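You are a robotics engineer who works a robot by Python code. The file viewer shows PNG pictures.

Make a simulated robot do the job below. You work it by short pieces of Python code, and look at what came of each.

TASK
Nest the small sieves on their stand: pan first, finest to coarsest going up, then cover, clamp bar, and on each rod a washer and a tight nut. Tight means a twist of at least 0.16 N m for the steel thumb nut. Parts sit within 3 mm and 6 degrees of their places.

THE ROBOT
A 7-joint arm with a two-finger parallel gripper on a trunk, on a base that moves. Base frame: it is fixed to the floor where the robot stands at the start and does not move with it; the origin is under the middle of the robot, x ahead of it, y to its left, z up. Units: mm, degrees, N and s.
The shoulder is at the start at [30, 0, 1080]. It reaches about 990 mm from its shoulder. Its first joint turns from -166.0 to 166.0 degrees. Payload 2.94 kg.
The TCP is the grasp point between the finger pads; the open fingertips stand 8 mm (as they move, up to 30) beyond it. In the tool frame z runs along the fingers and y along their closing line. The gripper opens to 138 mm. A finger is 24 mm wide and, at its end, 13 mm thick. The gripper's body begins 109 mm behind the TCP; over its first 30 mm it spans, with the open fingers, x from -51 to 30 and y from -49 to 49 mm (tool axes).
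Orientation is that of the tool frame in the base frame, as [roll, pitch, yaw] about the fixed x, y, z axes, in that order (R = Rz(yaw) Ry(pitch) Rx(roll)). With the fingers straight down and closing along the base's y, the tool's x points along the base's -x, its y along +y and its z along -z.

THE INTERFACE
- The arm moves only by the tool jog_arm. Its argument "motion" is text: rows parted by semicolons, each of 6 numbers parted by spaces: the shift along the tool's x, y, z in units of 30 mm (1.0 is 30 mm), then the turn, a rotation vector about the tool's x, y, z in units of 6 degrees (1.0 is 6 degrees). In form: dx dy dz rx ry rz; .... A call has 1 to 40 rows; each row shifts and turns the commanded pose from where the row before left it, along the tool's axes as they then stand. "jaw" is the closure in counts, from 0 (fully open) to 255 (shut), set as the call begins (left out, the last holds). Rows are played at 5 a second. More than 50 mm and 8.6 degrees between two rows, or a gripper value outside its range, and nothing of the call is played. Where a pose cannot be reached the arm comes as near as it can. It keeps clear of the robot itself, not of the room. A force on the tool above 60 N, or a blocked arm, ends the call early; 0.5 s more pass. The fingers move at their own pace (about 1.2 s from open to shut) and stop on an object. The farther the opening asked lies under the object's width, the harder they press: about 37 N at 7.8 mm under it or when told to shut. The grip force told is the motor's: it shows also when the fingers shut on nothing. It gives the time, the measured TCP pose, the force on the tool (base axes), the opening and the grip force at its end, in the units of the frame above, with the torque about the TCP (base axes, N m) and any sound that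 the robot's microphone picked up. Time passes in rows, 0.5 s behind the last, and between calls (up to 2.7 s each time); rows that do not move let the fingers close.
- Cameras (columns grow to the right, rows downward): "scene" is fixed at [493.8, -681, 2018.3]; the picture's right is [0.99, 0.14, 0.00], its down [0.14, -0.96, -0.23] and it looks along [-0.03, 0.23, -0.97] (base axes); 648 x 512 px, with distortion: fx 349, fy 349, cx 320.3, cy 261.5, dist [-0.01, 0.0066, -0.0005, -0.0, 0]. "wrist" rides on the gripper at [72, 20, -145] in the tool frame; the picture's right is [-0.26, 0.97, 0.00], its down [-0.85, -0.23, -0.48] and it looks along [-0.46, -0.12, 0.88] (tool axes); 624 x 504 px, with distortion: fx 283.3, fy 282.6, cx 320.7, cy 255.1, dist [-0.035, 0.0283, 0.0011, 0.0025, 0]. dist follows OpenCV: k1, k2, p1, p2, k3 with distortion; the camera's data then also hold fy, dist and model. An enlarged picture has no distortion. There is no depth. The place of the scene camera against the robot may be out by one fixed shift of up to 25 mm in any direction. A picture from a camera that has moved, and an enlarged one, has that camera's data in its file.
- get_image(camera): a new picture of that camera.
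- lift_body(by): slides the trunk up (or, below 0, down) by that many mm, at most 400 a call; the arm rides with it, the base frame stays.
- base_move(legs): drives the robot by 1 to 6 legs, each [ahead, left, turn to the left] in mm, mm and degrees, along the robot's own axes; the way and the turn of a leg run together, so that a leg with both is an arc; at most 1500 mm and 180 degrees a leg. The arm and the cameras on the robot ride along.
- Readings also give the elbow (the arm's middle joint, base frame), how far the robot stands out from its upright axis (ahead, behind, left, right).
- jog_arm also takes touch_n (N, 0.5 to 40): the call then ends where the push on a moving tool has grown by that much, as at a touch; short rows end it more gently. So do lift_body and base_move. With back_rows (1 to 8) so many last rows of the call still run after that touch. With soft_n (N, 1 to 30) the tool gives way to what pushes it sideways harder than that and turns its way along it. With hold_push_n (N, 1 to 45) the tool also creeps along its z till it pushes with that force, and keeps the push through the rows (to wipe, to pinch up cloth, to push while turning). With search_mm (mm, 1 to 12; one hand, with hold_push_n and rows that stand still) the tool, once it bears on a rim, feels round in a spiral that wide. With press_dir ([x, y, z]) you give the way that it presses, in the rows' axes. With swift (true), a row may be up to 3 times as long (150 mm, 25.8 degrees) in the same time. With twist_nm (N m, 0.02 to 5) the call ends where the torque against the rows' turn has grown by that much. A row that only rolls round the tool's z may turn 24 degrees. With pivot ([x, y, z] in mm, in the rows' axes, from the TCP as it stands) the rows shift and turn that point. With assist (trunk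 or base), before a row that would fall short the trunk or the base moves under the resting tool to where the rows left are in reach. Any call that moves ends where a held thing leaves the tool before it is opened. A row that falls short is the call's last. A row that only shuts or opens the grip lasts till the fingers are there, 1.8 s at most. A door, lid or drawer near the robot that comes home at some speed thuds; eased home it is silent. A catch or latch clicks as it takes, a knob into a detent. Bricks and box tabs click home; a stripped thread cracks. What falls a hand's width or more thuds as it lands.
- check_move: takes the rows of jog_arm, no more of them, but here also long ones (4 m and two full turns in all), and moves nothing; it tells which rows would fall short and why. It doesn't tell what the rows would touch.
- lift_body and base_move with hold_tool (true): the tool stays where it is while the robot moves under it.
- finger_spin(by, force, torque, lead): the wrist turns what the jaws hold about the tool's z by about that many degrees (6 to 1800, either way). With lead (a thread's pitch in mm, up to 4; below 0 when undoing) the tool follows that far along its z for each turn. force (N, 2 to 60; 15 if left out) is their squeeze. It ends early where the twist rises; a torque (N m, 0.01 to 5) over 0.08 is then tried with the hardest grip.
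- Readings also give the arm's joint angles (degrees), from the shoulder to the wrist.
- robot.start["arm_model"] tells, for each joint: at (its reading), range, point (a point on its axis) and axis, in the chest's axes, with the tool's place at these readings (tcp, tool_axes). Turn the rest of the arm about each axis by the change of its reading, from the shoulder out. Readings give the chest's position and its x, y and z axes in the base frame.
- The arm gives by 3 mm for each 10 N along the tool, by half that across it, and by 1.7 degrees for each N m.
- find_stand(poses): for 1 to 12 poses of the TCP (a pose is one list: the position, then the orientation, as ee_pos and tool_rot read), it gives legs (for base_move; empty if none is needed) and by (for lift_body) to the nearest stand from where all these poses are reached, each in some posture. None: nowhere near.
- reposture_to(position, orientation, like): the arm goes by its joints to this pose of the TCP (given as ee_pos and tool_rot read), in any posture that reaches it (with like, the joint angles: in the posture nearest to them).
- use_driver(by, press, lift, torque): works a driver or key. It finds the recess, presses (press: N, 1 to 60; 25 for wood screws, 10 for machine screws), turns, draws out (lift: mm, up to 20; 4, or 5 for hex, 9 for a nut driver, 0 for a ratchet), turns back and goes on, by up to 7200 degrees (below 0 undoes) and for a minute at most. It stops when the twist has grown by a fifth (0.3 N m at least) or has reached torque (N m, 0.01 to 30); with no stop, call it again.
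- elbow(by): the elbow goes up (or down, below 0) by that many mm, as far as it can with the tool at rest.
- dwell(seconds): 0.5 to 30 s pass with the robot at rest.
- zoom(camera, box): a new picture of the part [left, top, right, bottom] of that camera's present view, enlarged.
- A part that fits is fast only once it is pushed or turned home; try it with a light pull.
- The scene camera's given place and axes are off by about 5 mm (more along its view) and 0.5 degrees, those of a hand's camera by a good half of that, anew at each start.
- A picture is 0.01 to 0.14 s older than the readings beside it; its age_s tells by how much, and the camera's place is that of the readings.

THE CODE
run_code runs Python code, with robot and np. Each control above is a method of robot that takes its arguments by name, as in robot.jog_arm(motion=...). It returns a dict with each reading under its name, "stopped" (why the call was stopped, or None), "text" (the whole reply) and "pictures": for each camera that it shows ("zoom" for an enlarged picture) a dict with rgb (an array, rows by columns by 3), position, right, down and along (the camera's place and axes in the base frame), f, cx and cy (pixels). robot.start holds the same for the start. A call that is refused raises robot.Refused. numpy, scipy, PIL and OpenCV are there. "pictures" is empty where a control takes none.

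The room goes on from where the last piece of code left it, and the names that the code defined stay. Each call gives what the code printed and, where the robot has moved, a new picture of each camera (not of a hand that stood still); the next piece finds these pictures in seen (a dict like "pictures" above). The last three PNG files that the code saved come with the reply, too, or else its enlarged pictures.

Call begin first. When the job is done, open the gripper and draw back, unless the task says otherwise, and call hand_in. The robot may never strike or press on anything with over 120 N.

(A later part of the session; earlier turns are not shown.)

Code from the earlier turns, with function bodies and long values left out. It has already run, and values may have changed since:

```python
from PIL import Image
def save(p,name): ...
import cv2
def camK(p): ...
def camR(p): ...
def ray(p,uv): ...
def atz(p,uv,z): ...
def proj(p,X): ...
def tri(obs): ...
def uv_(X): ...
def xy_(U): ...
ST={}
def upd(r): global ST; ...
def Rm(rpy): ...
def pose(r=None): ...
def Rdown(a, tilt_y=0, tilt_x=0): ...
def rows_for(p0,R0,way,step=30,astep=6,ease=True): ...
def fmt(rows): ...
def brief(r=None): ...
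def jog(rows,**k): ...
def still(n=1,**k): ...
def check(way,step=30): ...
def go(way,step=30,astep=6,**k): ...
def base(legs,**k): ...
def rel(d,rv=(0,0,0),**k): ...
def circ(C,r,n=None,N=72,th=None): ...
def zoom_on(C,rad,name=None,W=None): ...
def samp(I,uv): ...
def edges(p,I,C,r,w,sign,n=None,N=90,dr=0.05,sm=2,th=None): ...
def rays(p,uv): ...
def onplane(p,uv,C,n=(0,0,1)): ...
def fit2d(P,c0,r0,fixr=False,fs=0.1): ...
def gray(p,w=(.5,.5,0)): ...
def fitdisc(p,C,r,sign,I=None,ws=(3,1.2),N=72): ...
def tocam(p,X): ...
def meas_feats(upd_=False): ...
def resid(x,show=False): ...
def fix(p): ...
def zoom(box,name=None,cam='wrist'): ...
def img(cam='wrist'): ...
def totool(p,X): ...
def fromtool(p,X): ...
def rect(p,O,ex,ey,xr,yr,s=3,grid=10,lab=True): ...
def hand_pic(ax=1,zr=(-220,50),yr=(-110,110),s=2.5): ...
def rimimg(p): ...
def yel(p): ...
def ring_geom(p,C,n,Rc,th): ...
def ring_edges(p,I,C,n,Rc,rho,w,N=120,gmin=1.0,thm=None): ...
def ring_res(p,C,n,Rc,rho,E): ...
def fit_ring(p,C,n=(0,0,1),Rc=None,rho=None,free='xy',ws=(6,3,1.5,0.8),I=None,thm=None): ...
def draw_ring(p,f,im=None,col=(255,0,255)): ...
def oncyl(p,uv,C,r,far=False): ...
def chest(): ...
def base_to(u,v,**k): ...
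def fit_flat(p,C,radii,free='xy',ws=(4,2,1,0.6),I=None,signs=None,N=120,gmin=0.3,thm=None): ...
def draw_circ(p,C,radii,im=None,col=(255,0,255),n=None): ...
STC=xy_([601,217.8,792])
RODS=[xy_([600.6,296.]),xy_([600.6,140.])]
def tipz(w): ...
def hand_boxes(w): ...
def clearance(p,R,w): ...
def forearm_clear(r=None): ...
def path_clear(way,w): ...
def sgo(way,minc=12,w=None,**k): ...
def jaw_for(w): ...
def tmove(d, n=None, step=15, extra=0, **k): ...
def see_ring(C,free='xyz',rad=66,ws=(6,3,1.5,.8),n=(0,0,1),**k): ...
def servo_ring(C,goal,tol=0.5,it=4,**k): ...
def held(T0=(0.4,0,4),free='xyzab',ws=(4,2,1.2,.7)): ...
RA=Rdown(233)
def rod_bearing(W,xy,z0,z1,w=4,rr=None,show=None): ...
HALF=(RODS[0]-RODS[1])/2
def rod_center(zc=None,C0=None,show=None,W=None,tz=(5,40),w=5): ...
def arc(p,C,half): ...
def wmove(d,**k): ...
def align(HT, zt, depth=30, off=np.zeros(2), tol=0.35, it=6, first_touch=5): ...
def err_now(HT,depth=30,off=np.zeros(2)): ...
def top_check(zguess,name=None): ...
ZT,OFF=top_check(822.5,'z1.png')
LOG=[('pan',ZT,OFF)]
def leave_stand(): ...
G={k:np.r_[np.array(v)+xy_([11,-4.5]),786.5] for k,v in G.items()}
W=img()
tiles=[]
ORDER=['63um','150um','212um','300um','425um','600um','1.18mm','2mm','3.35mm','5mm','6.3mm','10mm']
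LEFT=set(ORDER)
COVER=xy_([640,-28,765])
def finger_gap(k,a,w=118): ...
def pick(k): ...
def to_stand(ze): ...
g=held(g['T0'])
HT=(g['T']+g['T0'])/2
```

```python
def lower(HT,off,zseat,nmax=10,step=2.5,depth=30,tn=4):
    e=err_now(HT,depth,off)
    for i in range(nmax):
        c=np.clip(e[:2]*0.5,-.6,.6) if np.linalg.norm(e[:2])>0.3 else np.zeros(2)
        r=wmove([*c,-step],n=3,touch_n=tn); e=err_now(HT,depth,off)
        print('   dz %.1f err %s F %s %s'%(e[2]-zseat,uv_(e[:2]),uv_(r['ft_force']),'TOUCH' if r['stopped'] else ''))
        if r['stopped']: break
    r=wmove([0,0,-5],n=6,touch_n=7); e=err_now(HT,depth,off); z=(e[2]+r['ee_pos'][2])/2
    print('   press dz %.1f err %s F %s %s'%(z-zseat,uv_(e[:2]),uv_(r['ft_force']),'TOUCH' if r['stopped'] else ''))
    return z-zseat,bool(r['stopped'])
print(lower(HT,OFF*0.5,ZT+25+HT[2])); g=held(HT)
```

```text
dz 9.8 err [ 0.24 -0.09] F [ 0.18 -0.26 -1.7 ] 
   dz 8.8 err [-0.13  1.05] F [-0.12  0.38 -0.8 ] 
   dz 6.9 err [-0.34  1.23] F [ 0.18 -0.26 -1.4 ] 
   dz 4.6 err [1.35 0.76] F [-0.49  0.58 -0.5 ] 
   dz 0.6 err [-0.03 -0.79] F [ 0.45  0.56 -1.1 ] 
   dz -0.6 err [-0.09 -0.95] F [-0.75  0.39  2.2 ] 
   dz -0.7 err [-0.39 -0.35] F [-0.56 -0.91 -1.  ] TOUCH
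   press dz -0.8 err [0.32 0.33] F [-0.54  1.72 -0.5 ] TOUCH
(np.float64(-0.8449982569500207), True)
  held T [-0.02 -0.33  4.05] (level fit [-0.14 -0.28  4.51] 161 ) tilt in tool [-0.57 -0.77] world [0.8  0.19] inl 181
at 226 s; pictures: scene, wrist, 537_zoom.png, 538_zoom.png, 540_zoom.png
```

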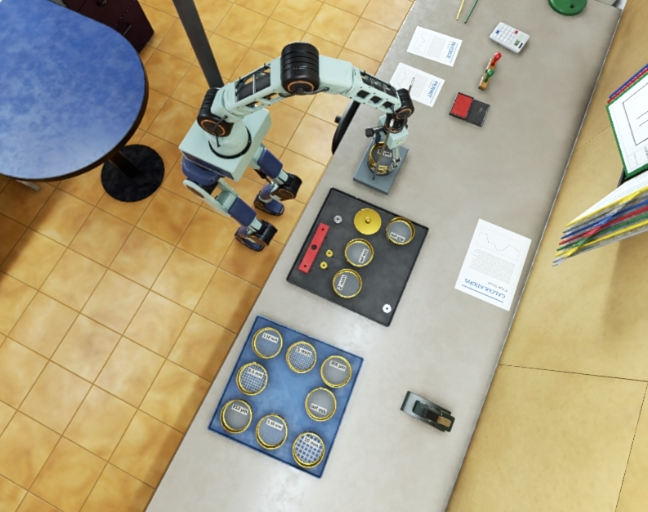

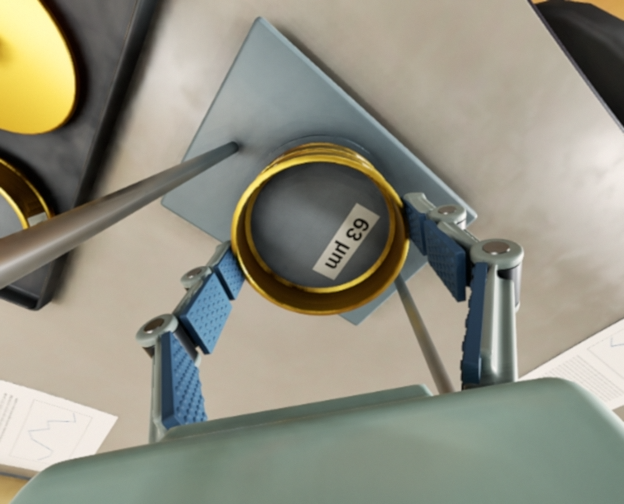

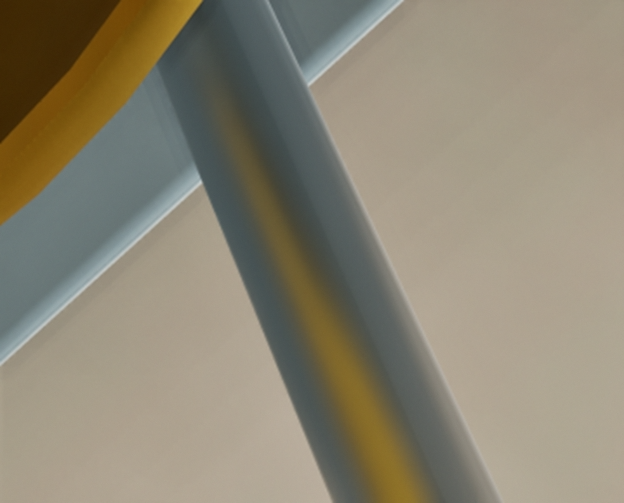

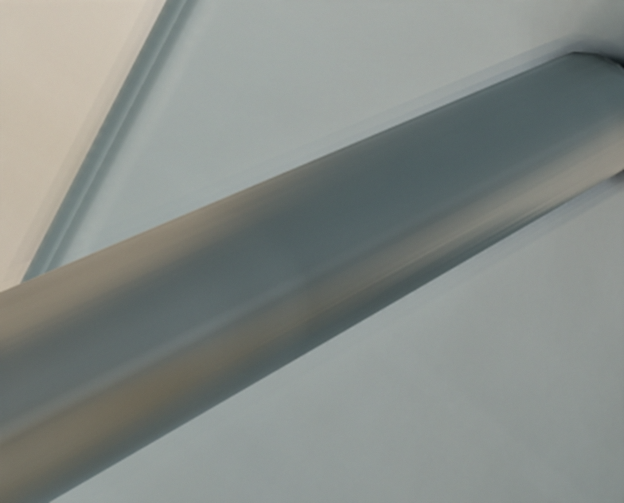

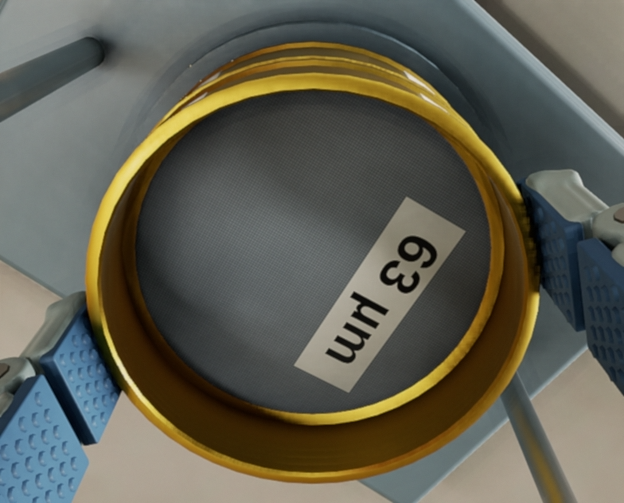

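```python
PITCH=24.3
def release(k):
    global ZT,OFF
    r=still(4,jaw=jaw_for(118)); r=wmove([0,0,45],step=8,extra=2,touch_n=6); assert not r['stopped']
    z,off=top_check(ZT+PITCH,'z1.png'); print('  step %.1f'%(z-ZT)); ZT,OFF=z,off; LOG.append((k,z,off))
def quiet(fn,*a,**k):
    import io,contextlib
    b=io.StringIO()
    try:
        with contextlib.redirect_stdout(b): return fn(*a,**k)
    except BaseException:
        print(b.getvalue()); raise
def do_sieve(k):
    global g,HT
    leave_stand(); g=quiet(pick,k); save(g['p'],'z2.png'); print(k,'picked',g['T0'],g['nT'])
    to_stand(ZT+70)
    g=held(g['T0']); HT=(g['T']+g['T0'])/2; assert np.abs(g['nT']-[-.5,-.6]).max()<2
    off=np.clip(OFF*0.5,-1,1)
    e=quiet(align,HT,ZT+37+HT[2],off=off,tol=0.5); print('  aligned',uv_(e),'forearm %.0f'%forearm_clear())
    dz,t=lower(HT,off,ZT+PITCH+HT[2])
    assert t and abs(dz)<2.5,'not seated'
    release(k)
release('63um')
do_sieve('150um')
```

```text
TOP z 848.0 off-centre [-0.84  0.11] tilt [0.99 0.26] inl 194/217
  step 24.9
150um picked [ 0.15 -0.3   3.08] [-0.42 -0.21]
  base [  68.14  -20.36 1079.9 ]
   uvz [597.67 217.47 918.7 ] a 232.8 zax [ 0.3 -0.1] F [-0.25 -0.37 -0.67] T [ 0.04  0.01 -0.02] w 103.9 gf 36.0 stop None [-10.4, 37.9, 22.3, 86.8, -16.0, 58.2, -16.0] forearm 35
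  held T [ 0.22 -0.24  2.79] (level fit [ 0.09 -0.39  3.33] 139 ) tilt in tool [-0.74 -0.33] world [0.4  0.44] inl 164
  aligned [-0.15  0.41  0.  ] forearm 22
   dz 7.5 err [0.26 0.5 ] F [ 0.73  0.02 -0.1 ] 
   dz 6.2 err [ 0.71 -0.92] F [ 0.07  0.13 -0.4 ] 
   dz 2.3 err [-0.07  0.19] F [-0.07 -0.13 -1.6 ] 
   dz 2.0 err [-0.14  0.11] F [-0.98 -0.2  -0.2 ] 
   dz -1.6 err [-0.21 -0.15] F [ 0.4  -0.61 -0.2 ] 
   dz -1.8 err [0.45 0.28] F [-0.37  0.51  1.8 ] 
   dz -1.8 err [0.36 0.57] F [ 0.3  -0.64  0.4 ] TOUCH
   press dz -0.8 err [ 0.72 -0.03] F [1.34 0.73 5.3 ] 
Traceback (most recent call last):
  File "code39", line 25, in <module>
    do_sieve('150um')
    ~~~~~~~~^^^^^^^^^
  File "code39", line 22, in do_sieve
    assert t and abs(dz)<2.5,'not seated'
           ^^^^^^^^^^^^^^^^^
AssertionError: not seated
at 267 s; pictures: scene, wrist, z1.png, z2.png
```

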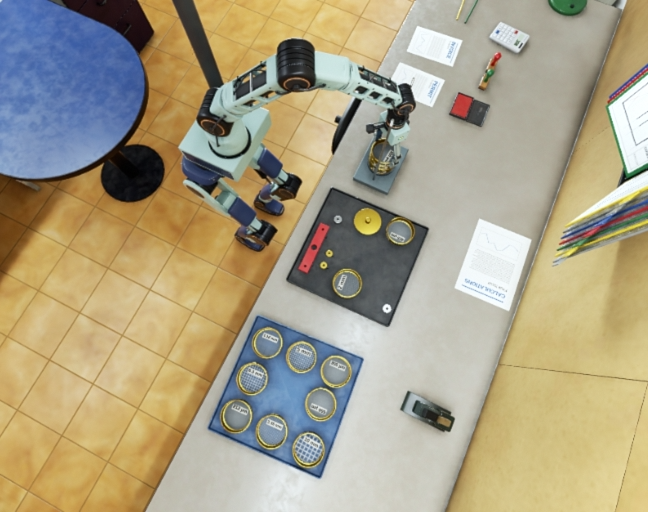

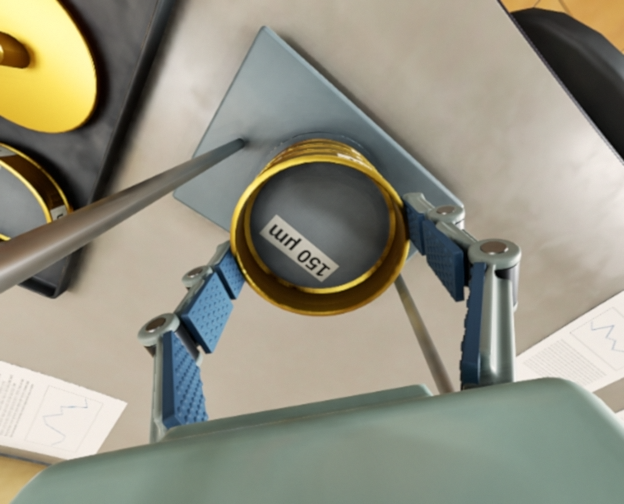

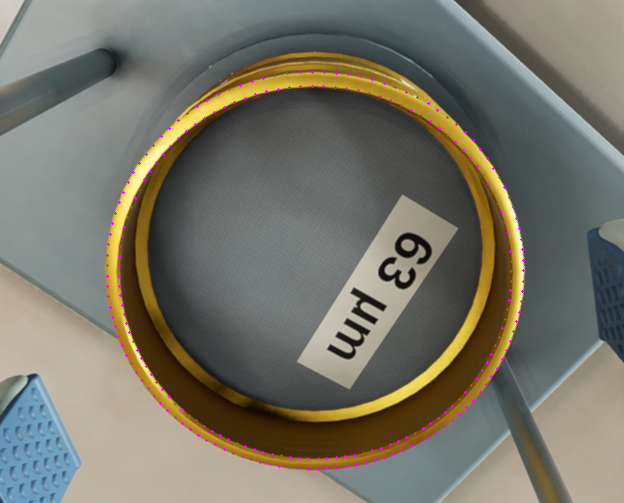

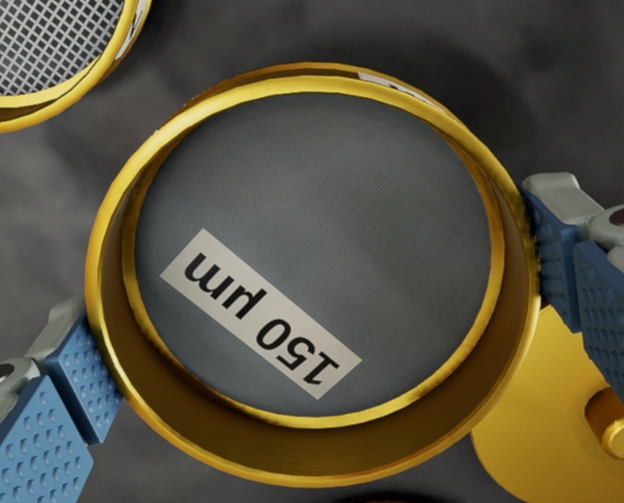

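```python
def do_sieve(k):
    global g,HT
    leave_stand(); g=quiet(pick,k); save(g['p'],'z2.png'); print(k,'picked',g['T0'],g['nT'])
    quiet(to_stand,ZT+70)
    g2=held(g['T0']); HT=(g2['T']+g2['T0']+g['T']+g['T0'])/4; assert np.abs(g2['nT']-[-.5,-.6]).max()<2 and np.linalg.norm(g2['T']-g['T'])<1.5
    off=np.clip(OFF*0.4,-1,1)
    e=quiet(align,HT,ZT+37+HT[2],off=off,tol=0.5); print('  aligned',uv_(e),'forearm %.0f'%forearm_clear())
    dz,t=lower(HT,off,ZT+PITCH+HT[2])
    assert (t or ST['ft_force'][2]>3) and abs(dz)<2.8,'not seated'
    release(k)
release('150um')
do_sieve('212um')
```

```text
TOP z 870.8 off-centre [-1.44 -0.09] tilt [1.04 0.35] inl 179/211
  step 22.8
212um picked [ 0.63 -0.19  5.05] [-0.58 -0.15]
  held T [ 0.75 -0.12  4.55] (level fit [ 0.5  -0.47  5.41] 146 ) tilt in tool [-1.42 -0.  ] world [0.66 1.46] inl 158
  aligned [0.36 0.24 0.  ] forearm 34
   dz 10.4 err [-0.44 -0.04] F [-0.41  0.29 -1.7 ] 
   dz 8.1 err [0.47 0.31] F [-0.26 -0.18 -0.7 ] 
   dz 6.5 err [-0.69 -0.06] F [-0.6  -0.08 -0.4 ] 
   dz 3.2 err [-0.16  0.29] F [-0.24  0.45 -1.5 ] 
   dz 2.9 err [-0.14 -0.04] F [ 0.25  1.23 -1.1 ] 
   dz 0.9 err [0.47 0.2 ] F [-0.    1.36  1.1 ] 
   dz 0.9 err [0.51 0.14] F [ 0.22 -0.04  0.1 ] TOUCH
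   press dz 0.5 err [0.6  0.15] F [-0.29 -0.09  1.  ] TOUCH
  TOP z 895.1 off-centre [-1.18 -0.22] tilt [0.96 0.92] inl 174/213
  step 24.3
at 322 s; pictures: scene, wrist, z2.png, z1.png
```

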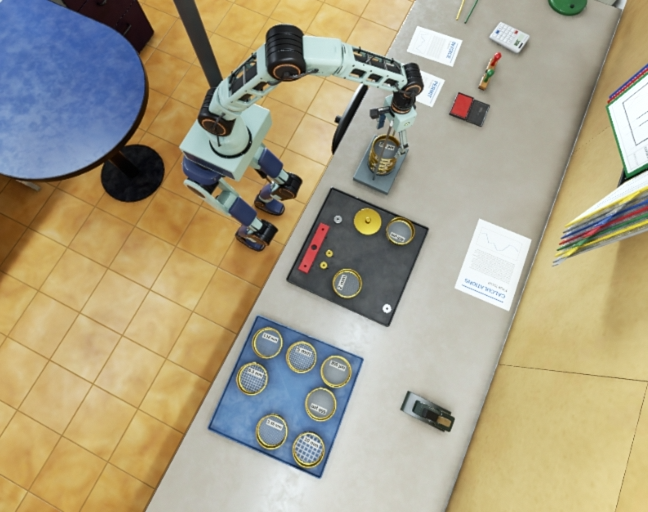

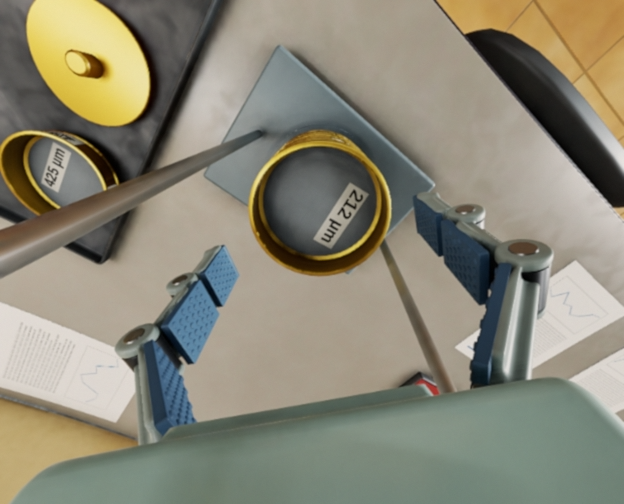

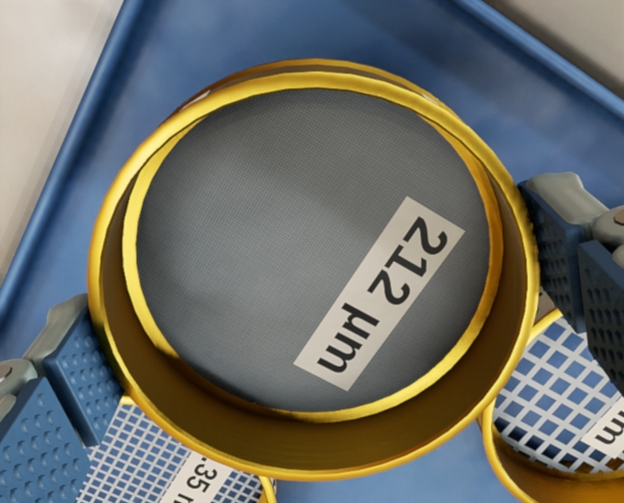

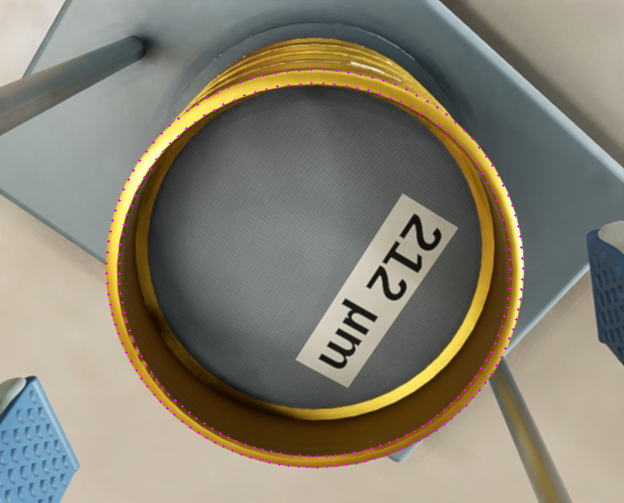

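```python
PITCH=24.0
def centre_nudge(HT):
    for i in range(3):
        e=err_now(HT)
        if np.linalg.norm(e[:2])<0.5: break
        F=np.array(ST['ft_force']); up=max(F[2]-0.5,0)*0.3
        r=wmove([*e[:2]*0.9,up],n=2,touch_n=3); r=still(2)
        if np.linalg.norm(r['mean force'][:2])>2.5: break
    print('   nudged err',uv_(err_now(HT)[:2]),'F',uv_(ST['ft_force']))
def do_sieve(k):
    global g,HT
    leave_stand(); g=quiet(pick,k); save(g['p'],'z2.png'); print(k,'picked',g['T0'],g['nT'])
    quiet(to_stand,ZT+70)
    g2=held(g['T0']); HT=(g2['T']+g2['T0']+g['T']+g['T0'])/4; assert np.abs(g2['nT']-[-.7,-.4]).max()<2 and np.linalg.norm(g2['T']-g['T'])<1.5
    off=np.clip(OFF*0.25,-1,1); zs=823.1+PITCH*len(LOG)
    e=quiet(align,HT,zs+13+HT[2],off=off,tol=0.5); print('  aligned',uv_(e),'forearm %.0f'%forearm_clear())
    dz,t=lower(HT,off,zs+HT[2])
    assert (t or ST['ft_force'][2]>3) and abs(dz)<2.8,'not seated'
    centre_nudge(HT)
    release(k)
do_sieve('300um'); Image.open('z1.png').save('z3.png')
do_sieve('425um')
```

```text
300um picked [-0.03 -0.18  3.51] [-0.6  -0.56]
  held T [ 0.05 -0.19  3.35] (level fit [-0.06 -0.34  3.75] 147 ) tilt in tool [-0.59  0.02] world [0.36 0.61] inl 160
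  aligned [ 0.36 -0.19  0.  ] forearm 44
   dz 11.6 err [0.93 0.29] F [-0.26 -0.18 -0.8 ] 
   dz 10.4 err [0.35 0.99] F [-0.21  0.35 -2.  ] 
   dz 7.6 err [-0.15 -0.49] F [-0.21  0.35 -1.1 ] 
   dz 4.2 err [ 0.49 -0.  ] F [ 0.66 -0.11 -2.1 ] 
   dz 3.4 err [0.4 0.1] F [ 0.2   0.69 -1.7 ] 
   dz 0.2 err [-0.28  0.98] F [ 0.71  0.75 -0.5 ] 
   dz 0.1 err [0.87 0.53] F [ 1.16 -0.37  2.4 ] 
   dz 0.1 err [1.16 0.44] F [ 0.81 -0.59  0.8 ] TOUCH
   press dz -0.2 err [1.12 0.39] F [-0.17 -0.79  0.3 ] TOUCH
   nudged err [-0.19 -0.28] F [-0.88  0.46 -0.6 ]
  TOP z 919.3 off-centre [0.2 0.4] tilt [0.91 1.15] inl 144/172
  step 24.2
425um picked [ 0.6  -0.29  3.95] [-0.83 -0.3 ]
  held T [ 0.65 -0.23  3.57] (level fit [ 0.55 -0.27  3.98] 143 ) tilt in tool [-0.97 -0.37] world [0.7  0.77] inl 163
  aligned [-0.14 -0.48  0.  ] forearm 58
   dz 9.6 err [-0.18  1.76] F [ 0.68 -0.84 -0.8 ] 
   dz 8.3 err [-0.23  0.15] F [-0.54  0.04 -1.6 ] 
   dz 5.5 err [-0.31 -0.35] F [ 0.23  0.28 -0.3 ] 
   dz 2.2 err [-0.79  0.44] F [-0.58  0.87 -1.6 ] 
   dz 1.2 err [ 0.39 -0.19] F [ 0.32 -0.01 -0.2 ] 
   dz 1.1 err [ 0.39 -0.2 ] F [1.06 0.64 0.2 ] TOUCH
   press dz 0.9 err [ 0.45 -0.12] F [-0.3   0.95  1.3 ] TOUCH
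   nudged err [ 0.4  -0.22] F [-0.3   0.95  1.3 ]
  TOP z 942.4 off-centre [-0.33  0.31] tilt [1.01 1.19] inl 149/180
  step 23.1
at 422 s; pictures: scene, wrist, z3.png, z2.png, z1.png
```

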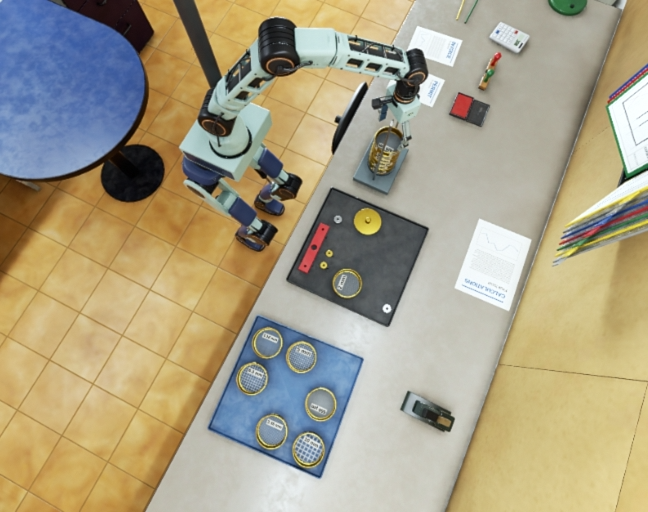

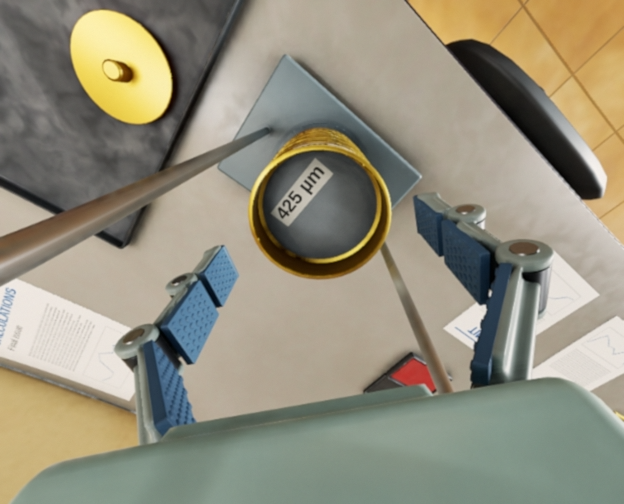

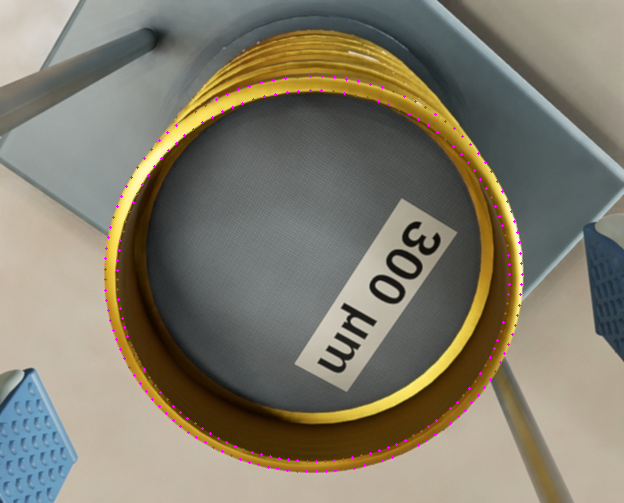

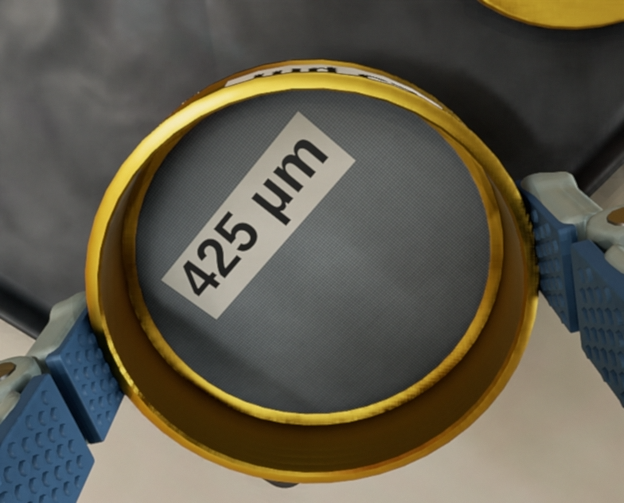

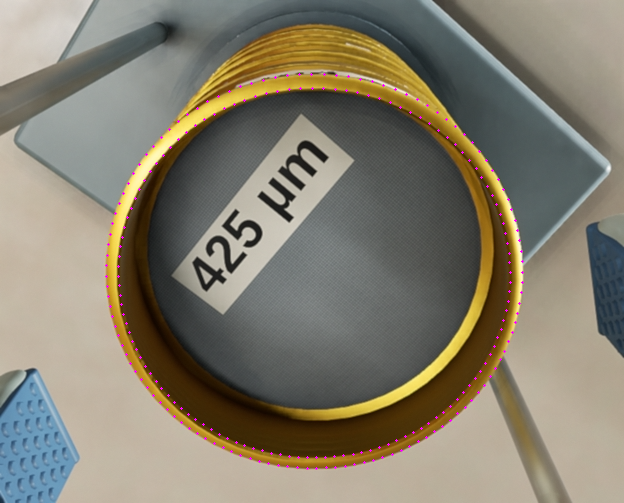

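```python
do_sieve('600um'); Image.open('z1.png').save('z3.png')
do_sieve('1.18mm')
```

```text
600um picked [-0.38 -0.2   4.08] [-0.28 -0.72]
  held T [-0.28 -0.22  3.66] (level fit [-0.36 -0.26  4.15] 146 ) tilt in tool [-0.73 -0.19] world [0.55 0.32] inl 161
  aligned [-0.18 -0.12  0.  ] forearm 78
   dz 9.1 err [1.62 1.01] F [ 0.2  -0.98 -1.7 ] 
   dz 7.8 err [-0.46 -0.07] F [ 0.42  0.66 -1.4 ] 
   dz 6.5 err [ 0.91 -0.23] F [-0.66  0.11 -1.4 ] 
   dz 5.3 err [0.25 0.47] F [ 0.71 -0.93 -1.4 ] 
   dz 0.8 err [-0.27  0.62] F [-0.69  0.2  -1.3 ] 
   dz 1.1 err [-0.44  0.67] F [ 0.14 -0.79 -0.2 ] TOUCH
   press dz -0.2 err [-0.81 -0.2 ] F [0.14 0.57 0.5 ] TOUCH
   nudged err [0.24 0.09] F [-0.23 -0.6   0.2 ]
  TOP z 966.5 off-centre [-0.53  0.08] tilt [1.09 1.1 ] inl 163/204
  step 24.0
1.18mm picked [ 0.31 -0.22  4.63] [-0.32 -0.41]
  held T [ 0.16 -0.58  5.11] (level fit [ 0.22 -0.43  4.85] 135 ) tilt in tool [ 0.29 -0.39] world [ 0.   -0.23] inl 144
  aligned [-0.16 -0.02  0.  ] forearm 98
   dz 10.8 err [0.04 1.23] F [-0.54 -0.27 -1.1 ] 
   dz 6.6 err [ 0.5  -0.93] F [ 0.7   0.43 -0.7 ] 
   dz 6.1 err [-0.41  0.6 ] F [ 0.59  0.81 -0.9 ] 
   dz 4.9 err [-0.5  0.6] F [ 0.69 -0.2  -1.4 ] 
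   dz 2.7 err [-0.2   0.72] F [ 0.6   0.08 -0.8 ] 
   dz -0.2 err [-0.21 -0.13] F [ 0.68 -0.84 -0.4 ] 
   dz -0.3 err [-0.14 -0.25] F [ 0.13 -0.07 -0.2 ] TOUCH
   press dz -0.2 err [ 0.48 -0.05] F [ 0.2  -0.98  0.4 ] TOUCH
   nudged err [-0.23  0.04] F [-0.62  0.64 -1.8 ]
  TOP z 991.0 off-centre [-0.    0.19] tilt [0.75 1.73] inl 152/180
  step 24.5
at 527 s; pictures: scene, wrist, z3.png, z2.png, z1.png
```

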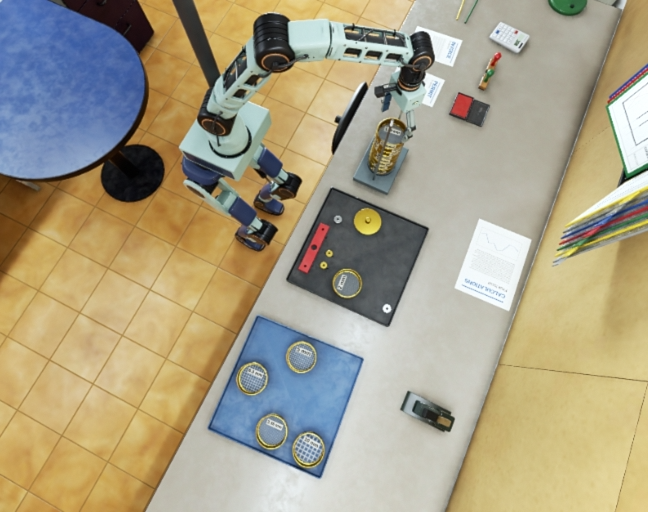

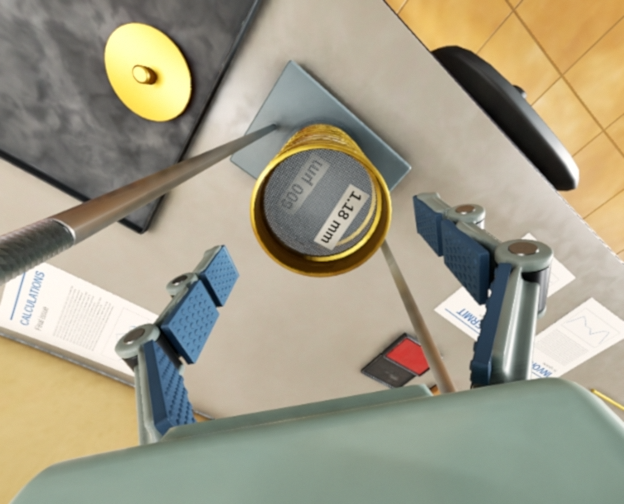

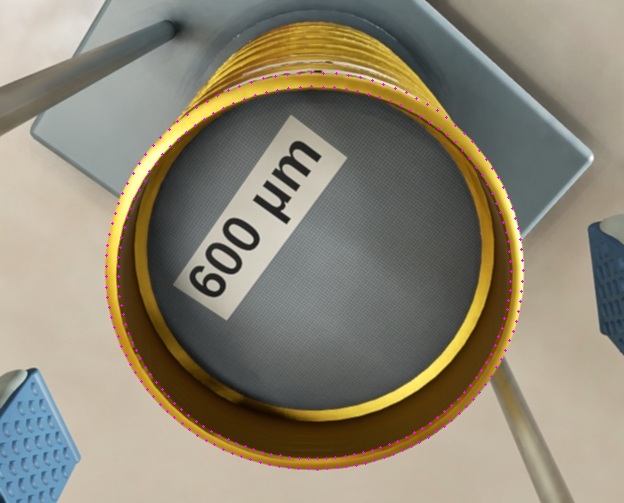

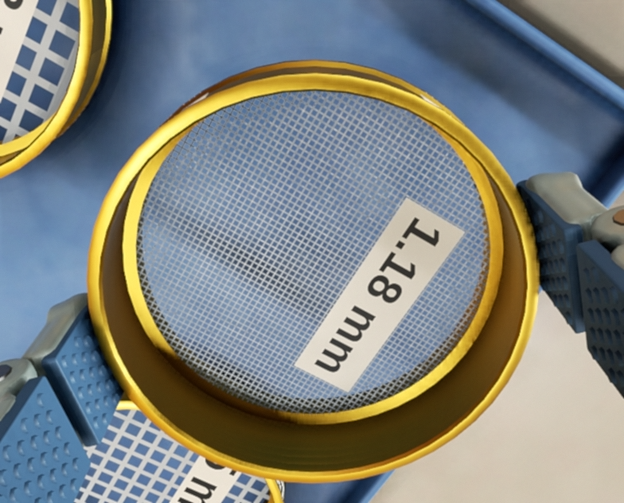

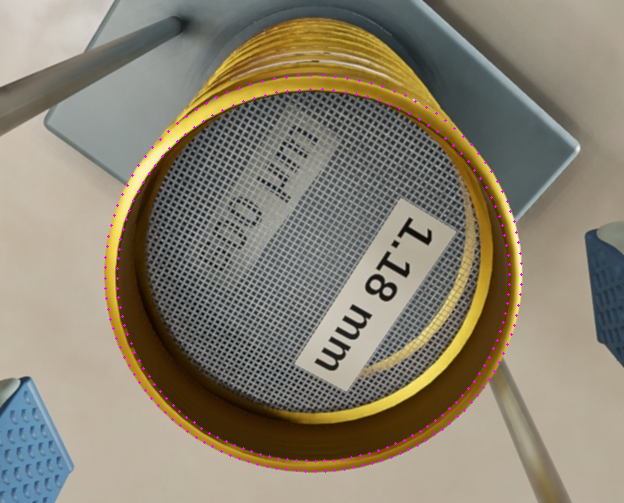

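```python
leave_stand()
Rs=Rdown(235,tilt_y=-50)
sgo([(xy_([560,-60,980]),RA),(xy_([540,10,1000]),Rs)],step=30,astep=6,jaw=0); still(2); print(brief(),ST['joint angles'])
W=img(); SIDE=W
def vrect(W,C,xr,zr,s=3,grid=10):
    d=np.r_[C[:2]-W['position'][:2],0]; d/=np.linalg.norm(d); m=np.array([d[1],-d[0],0]); O=np.r_[C[:2],0]
    uv=proj(W,[O+m*x+[0,0,z] for x in xr for z in zr]); lo=np.maximum(uv.min(0),0); hi=np.minimum(uv.max(0),[623,503]); p=zoom([*lo,*hi])
    return rect(p,O,m,[0,0,-1],xr,(-zr[1],-zr[0]),s=s,grid=grid),p
im,p=vrect(W,STC,(-90,90),(760,1030),s=3,grid=0); Image.fromarray(im).save('z1.png')
```

```text
uvz [542.03   8.37 999.8 ] a 235.2 zax [24.81 36.05] F [-0.17  0.39  0.06] T [ 0.01 -0.01  0.  ] w 138.2 gf 0.2 stop None [41.7, 12.7, 18.5, 128.9, 65.6, 50.4, -128.1]
at 536 s; pictures: scene, wrist, z1.png
```

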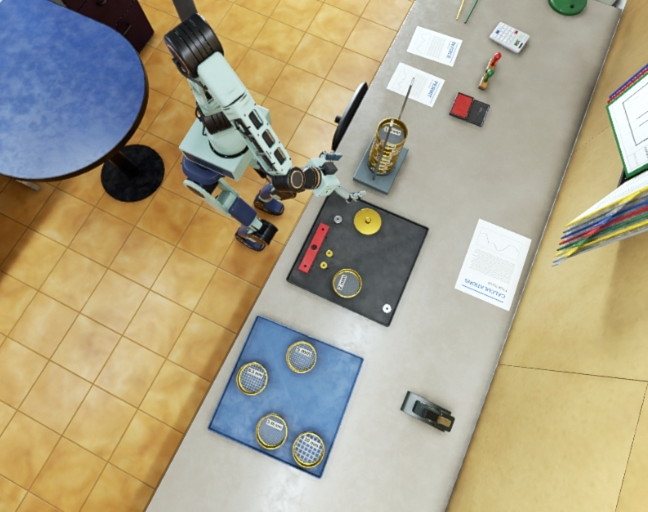

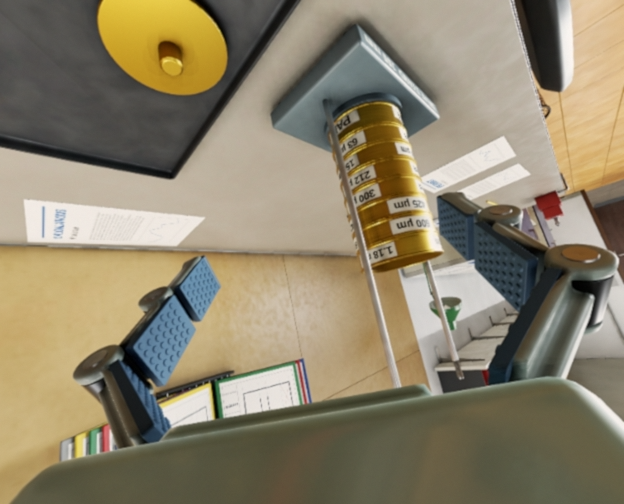

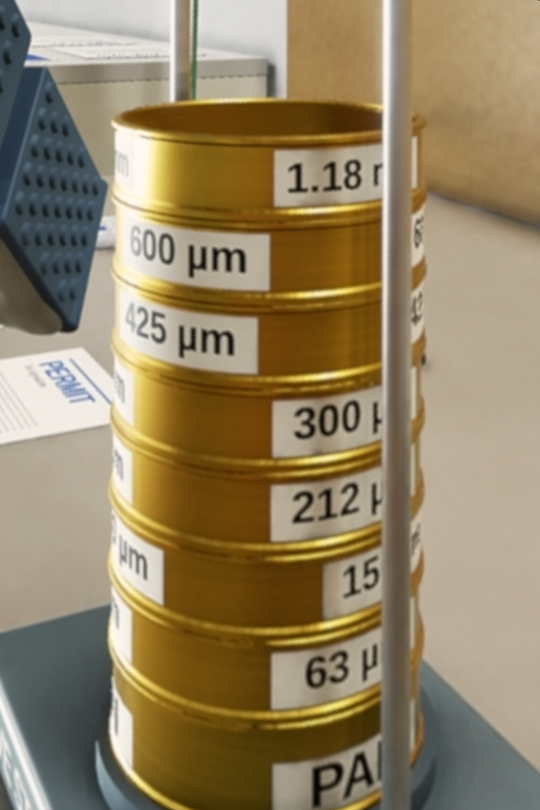

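```python
sgo([(xy_([560,0,1130]),Rdown(245,tilt_y=-60))],step=30,astep=6); still(2); print(brief(),ST['joint angles'])
W=img(); ims=[]
for r_ in RODS:
    im,p=vrect(W,r_,(-20,20),(1100,1170),s=10,grid=5); ims.append(im)
Image.fromarray(np.hstack(ims)).save('z1.png')
```

```text
uvz [ 560.73   -1.21 1131.1 ] a 245.2 zax [21.18 44.87] F [-0.28  0.32  0.08] T [0.   0.   0.02] w 138.2 gf 0.1 stop None [44.4, 10.8, 17.3, 112.4, 60.5, 73.7, -119.1]
at 538 s; pictures: scene, wrist, z1.png
```

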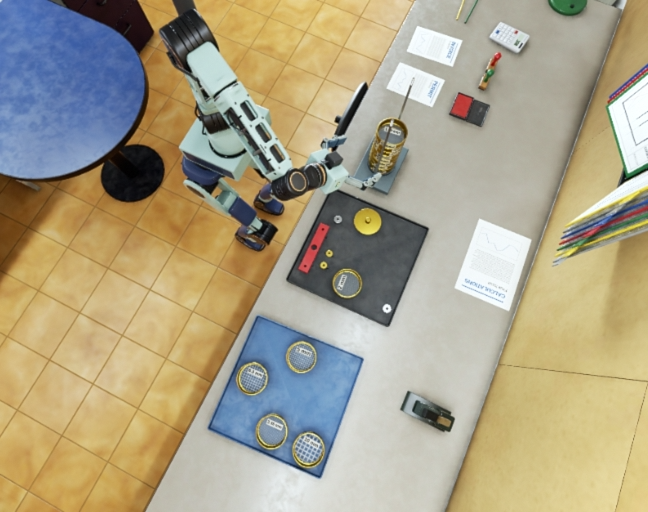

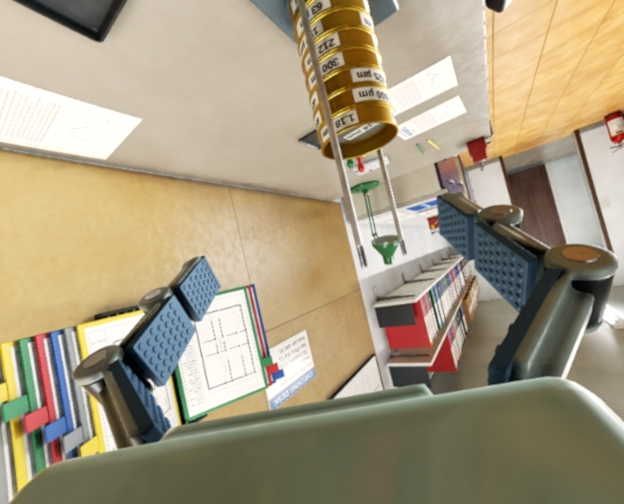

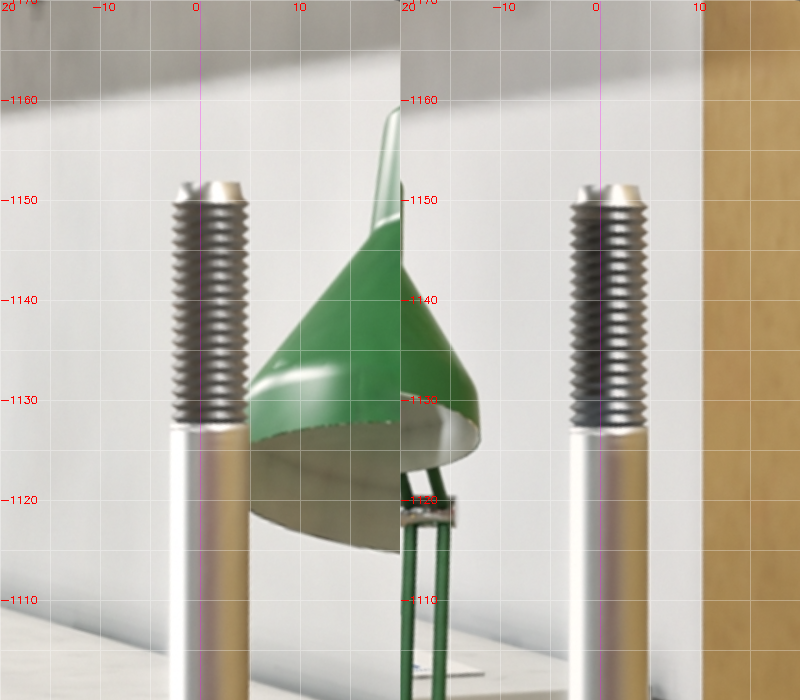

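```python
RODTOP=1152.
def rod_center(zc=None,C0=None,show=None,W=None,tz=(5,40),w=5):
    W=W or img(); tp,tR=W['tool']; C0=STC[:2] if C0 is None else C0[:2]
    z1=min(tp[2]-tz[0],1126); z0=min(tp[2]-tz[1],z1-20); A=[];b=[];info=[]
    for sg in (1,-1):
        pt,m,r_,sc=rod_bearing(W,C0+sg*HALF,z0,z1,w=w,show=show); A.append(m); b.append(m@(pt-sg*HALF)); info+=[r_,sc]
    C=np.linalg.solve(A,b); return C,W,np.array(info)
_leave=leave_stand
def leave_stand():
    if uv_(pose()[0])[1]>150: _leave()
sgo([(xy_([570,-80,1000]),RA)],step=30,astep=6); print(brief(),ST['joint angles'])
do_sieve('2mm'); Image.open('z1.png').save('z3.png'); print(ST['joint angles'])
do_sieve('3.35mm'); print(ST['joint angles'])
```

```text
uvz [567.62 -81.18 998.7 ] a 232.8 zax [0.28 0.04] F [-0.19 -0.06 -0.3 ] T [ 0.04  0.   -0.01] w 138.2 gf 0.1 stop None [17.3, 19.3, 11.3, 99.8, -4.3, 61.1, -56.8]
2mm picked [ 0.84 -0.17  5.  ] [-0.37  0.28]
  held T [ 0.79 -0.15  4.98] (level fit [ 0.7  -0.34  5.46] 145 ) tilt in tool [-0.45  0.55] world [-0.23  0.74] inl 151
  aligned [ 0.74 -0.28  0.  ] forearm 127
   dz 12.7 err [0.14 0.37] F [-0.46  0.48 -1.4 ] 
   dz 10.2 err [-0.1   0.22] F [-0.09  0.29 -1.2 ] 
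   dz 7.1 err [-0.17 -0.19] F [-0.38  0.2  -1.  ] 
   dz 4.5 err [0.24 0.01] F [ 0.29 -1.27 -1.1 ] 
   dz 4.3 err [-0.24  0.57] F [-0.3  -0.72 -1.  ] 
   dz 0.4 err [-0.47  0.17] F [ 0.67  0.52 -0.7 ] 
   dz 0.0 err [-0.47  0.15] F [0.29 0.41 0.7 ] TOUCH
   press dz 0.4 err [-0.38  0.06] F [1.14 0.04 0.4 ] TOUCH
   nudged err [-0.38  0.01] F [1.14 0.04 0.4 ]
  TOP z 1014.4 off-centre [0.01 0.29] tilt [0.98 1.54] inl 151/185
  step 23.4
[-10.0, 31.3, 23.4, 72.3, -12.4, 78.9, -19.6]
3.35mm picked [ 0.17 -0.19  2.98] [-0.17 -0.13]
  held T [ 0.19 -0.22  2.91] (level fit [ 0.13 -0.32  3.2 ] 148 ) tilt in tool [-0.3   0.01] world [ 0.23 -0.21] inl 150
  aligned [-0.39 -0.01  0.  ] forearm 143
   dz 8.4 err [ 1.04 -0.62] F [ 0.14  0.57 -1.4 ] 
   dz 6.8 err [-0.8  -0.18] F [ 0.3  -0.95  0.2 ] 
   dz 2.9 err [-0.86 -0.36] F [-0.95 -0.3  -0.4 ] 
   dz 2.2 err [-0.42  0.07] F [-0.04 -0.22 -1.2 ] 
   dz 0.2 err [ 0.59 -0.73] F [ 0.54 -1.4   0.  ] 
   dz 0.2 err [ 0.64 -0.68] F [0.67 0.21 1.1 ] TOUCH
   press dz 0.6 err [0.06 0.24] F [-0.54  0.04  0.9 ] TOUCH
   nudged err [0.06 0.16] F [-0.54  0.04  0.9 ]
  TOP z 1039.1 off-centre [-0.   -0.33] tilt [0.62 1.41] inl 155/173
  step 24.8
[-11.5, 30.7, 22.7, 69.5, -11.1, 82.3, -20.0]
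at 631 s; pictures: scene, wrist, z3.png, z2.png, z1.png
```

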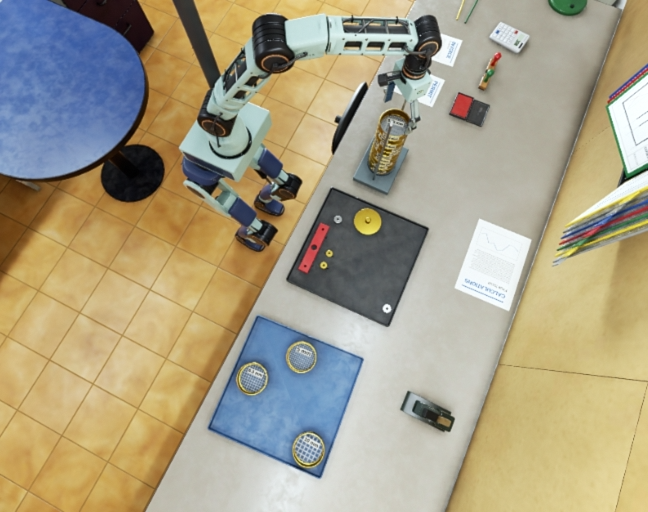

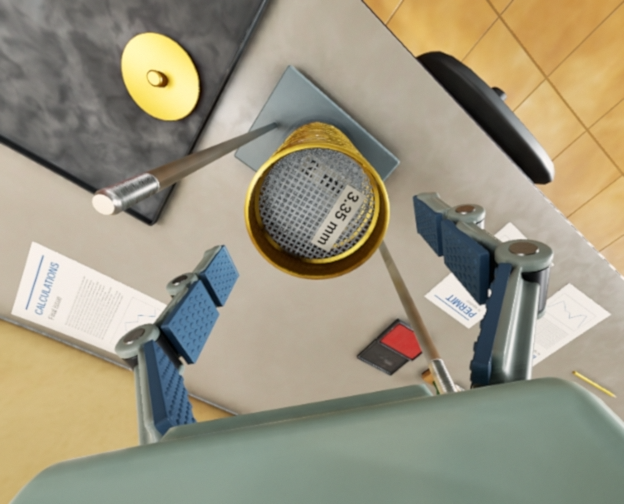

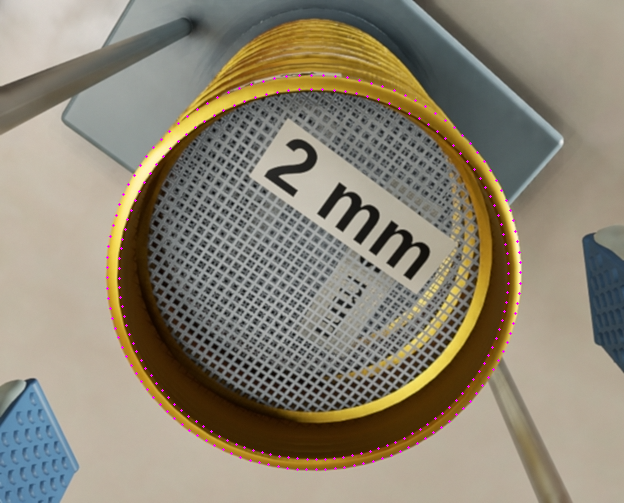

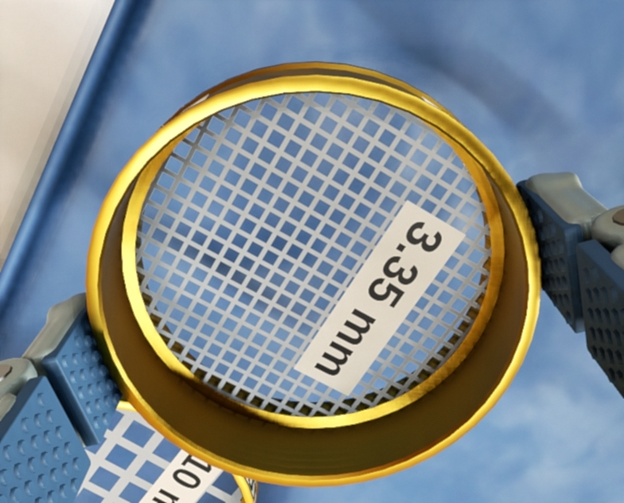

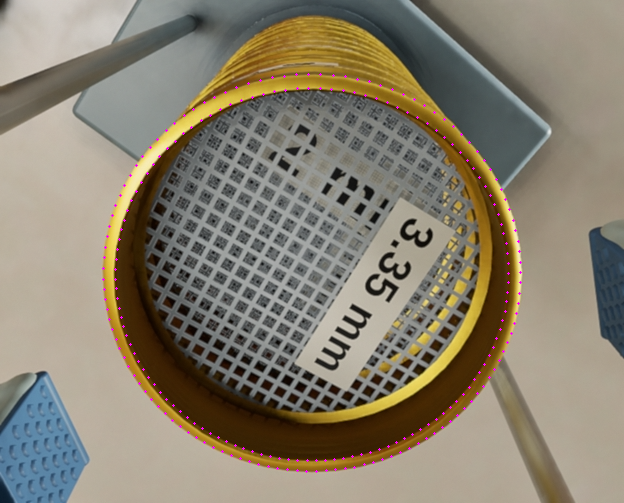

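```python
leave_stand(); r=upd(robot.lift_body(by=90)); print(chest(),brief(),ST['joint angles'])
do_sieve('5mm'); Image.open('z1.png').save('z3.png'); print(ST['joint angles'])
do_sieve('6.3mm'); print(ST['joint angles'])
```

```text
[  70.94  -19.59 1169.1 ] uvz [ 510.97  -23.72 1040.4 ] a 233.2 zax [ 0.04 -0.28] F [-0.23  1.08 -0.6 ] T [ 0.01 -0.01  0.02] w 117.1 gf 0.1 stop None [10.3, 14.4, 11.3, 115.9, -4.0, 50.1, -49.8]
5mm picked [ 0.5 -0.2  3.6] [-0.42 -0.31]
  held T [ 0.56 -0.3   3.15] (level fit [ 0.42 -0.46  3.81] 132 ) tilt in tool [-0.64 -0.19] world [0.57 0.36] inl 146
  aligned [0.47 0.05 0.  ] forearm 168
   dz 9.9 err [0.08 0.4 ] F [-0.14 -0.57 -1.7 ] 
   dz 7.2 err [0.5  0.87] F [ 0.42 -1.02 -0.8 ] 
   dz 5.2 err [0.33 0.63] F [-0.97  0.43 -1.8 ] 
   dz 2.3 err [-0.89  0.17] F [-0.29 -0.41 -1.2 ] 
   dz -0.3 err [-0.04  0.33] F [-0.32  0.01 -1.4 ] 
   dz 1.0 err [-0.15  0.45] F [-0.72  0.62  1.6 ] 
   dz 1.0 err [-0.03  0.45] F [-0.3   0.95 -0.2 ] TOUCH
   press dz 0.5 err [-0.02  0.47] F [-0.15  0.16  0.1 ] TOUCH
   nudged err [ 0.43 -0.05] F [-0.54  0.04 -0.3 ]
  TOP z 1063.9 off-centre [-0.53  0.  ] tilt [0.7  1.39] inl 155/173
  step 24.7
[-14.0, 31.9, 17.5, 77.3, -9.7, 72.0, -21.0]
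6.3mm picked [ 0.94 -0.2   3.89] [-0.23 -0.33]
  held T [ 0.97 -0.34  3.74] (level fit [ 0.9  -0.42  4.11] 138 ) tilt in tool [-0.34 -0.15] world [0.1  0.23] inl 148
  aligned [-0.15  0.44  0.  ] forearm 191
   dz 10.5 err [-0.1   0.16] F [-0.1  -0.35 -0.4 ] 
   dz 8.1 err [-0.63  0.01] F [-0.62  0.64 -0.7 ] 
   dz 5.2 err [-0.14 -0.43] F [ 0.15 -0.48 -0.7 ] 
   dz 5.9 err [ 0.19 -1.26] F [-0.73 -0.33 -1.6 ] 
   dz 0.2 err [ 0.04 -0.38] F [0.1  0.35 0.5 ] 
   dz 0.9 err [1.19 0.19] F [-0.15  0.48  0.7 ] TOUCH
   press dz 0.3 err [ 0.16 -0.45] F [-0.36 -0.53  0.3 ] TOUCH
   nudged err [-0.2   0.22] F [-0.21  0.35  2.3 ]
  TOP z 1086.6 off-centre [ 0.22 -0.22] tilt [0.79 1.03] inl 157/178
  step 22.8
[-12.9, 31.1, 18.4, 75.1, -9.5, 75.3, -21.7]
at 734 s; pictures: scene, wrist, z3.png, z2.png, z1.png
```

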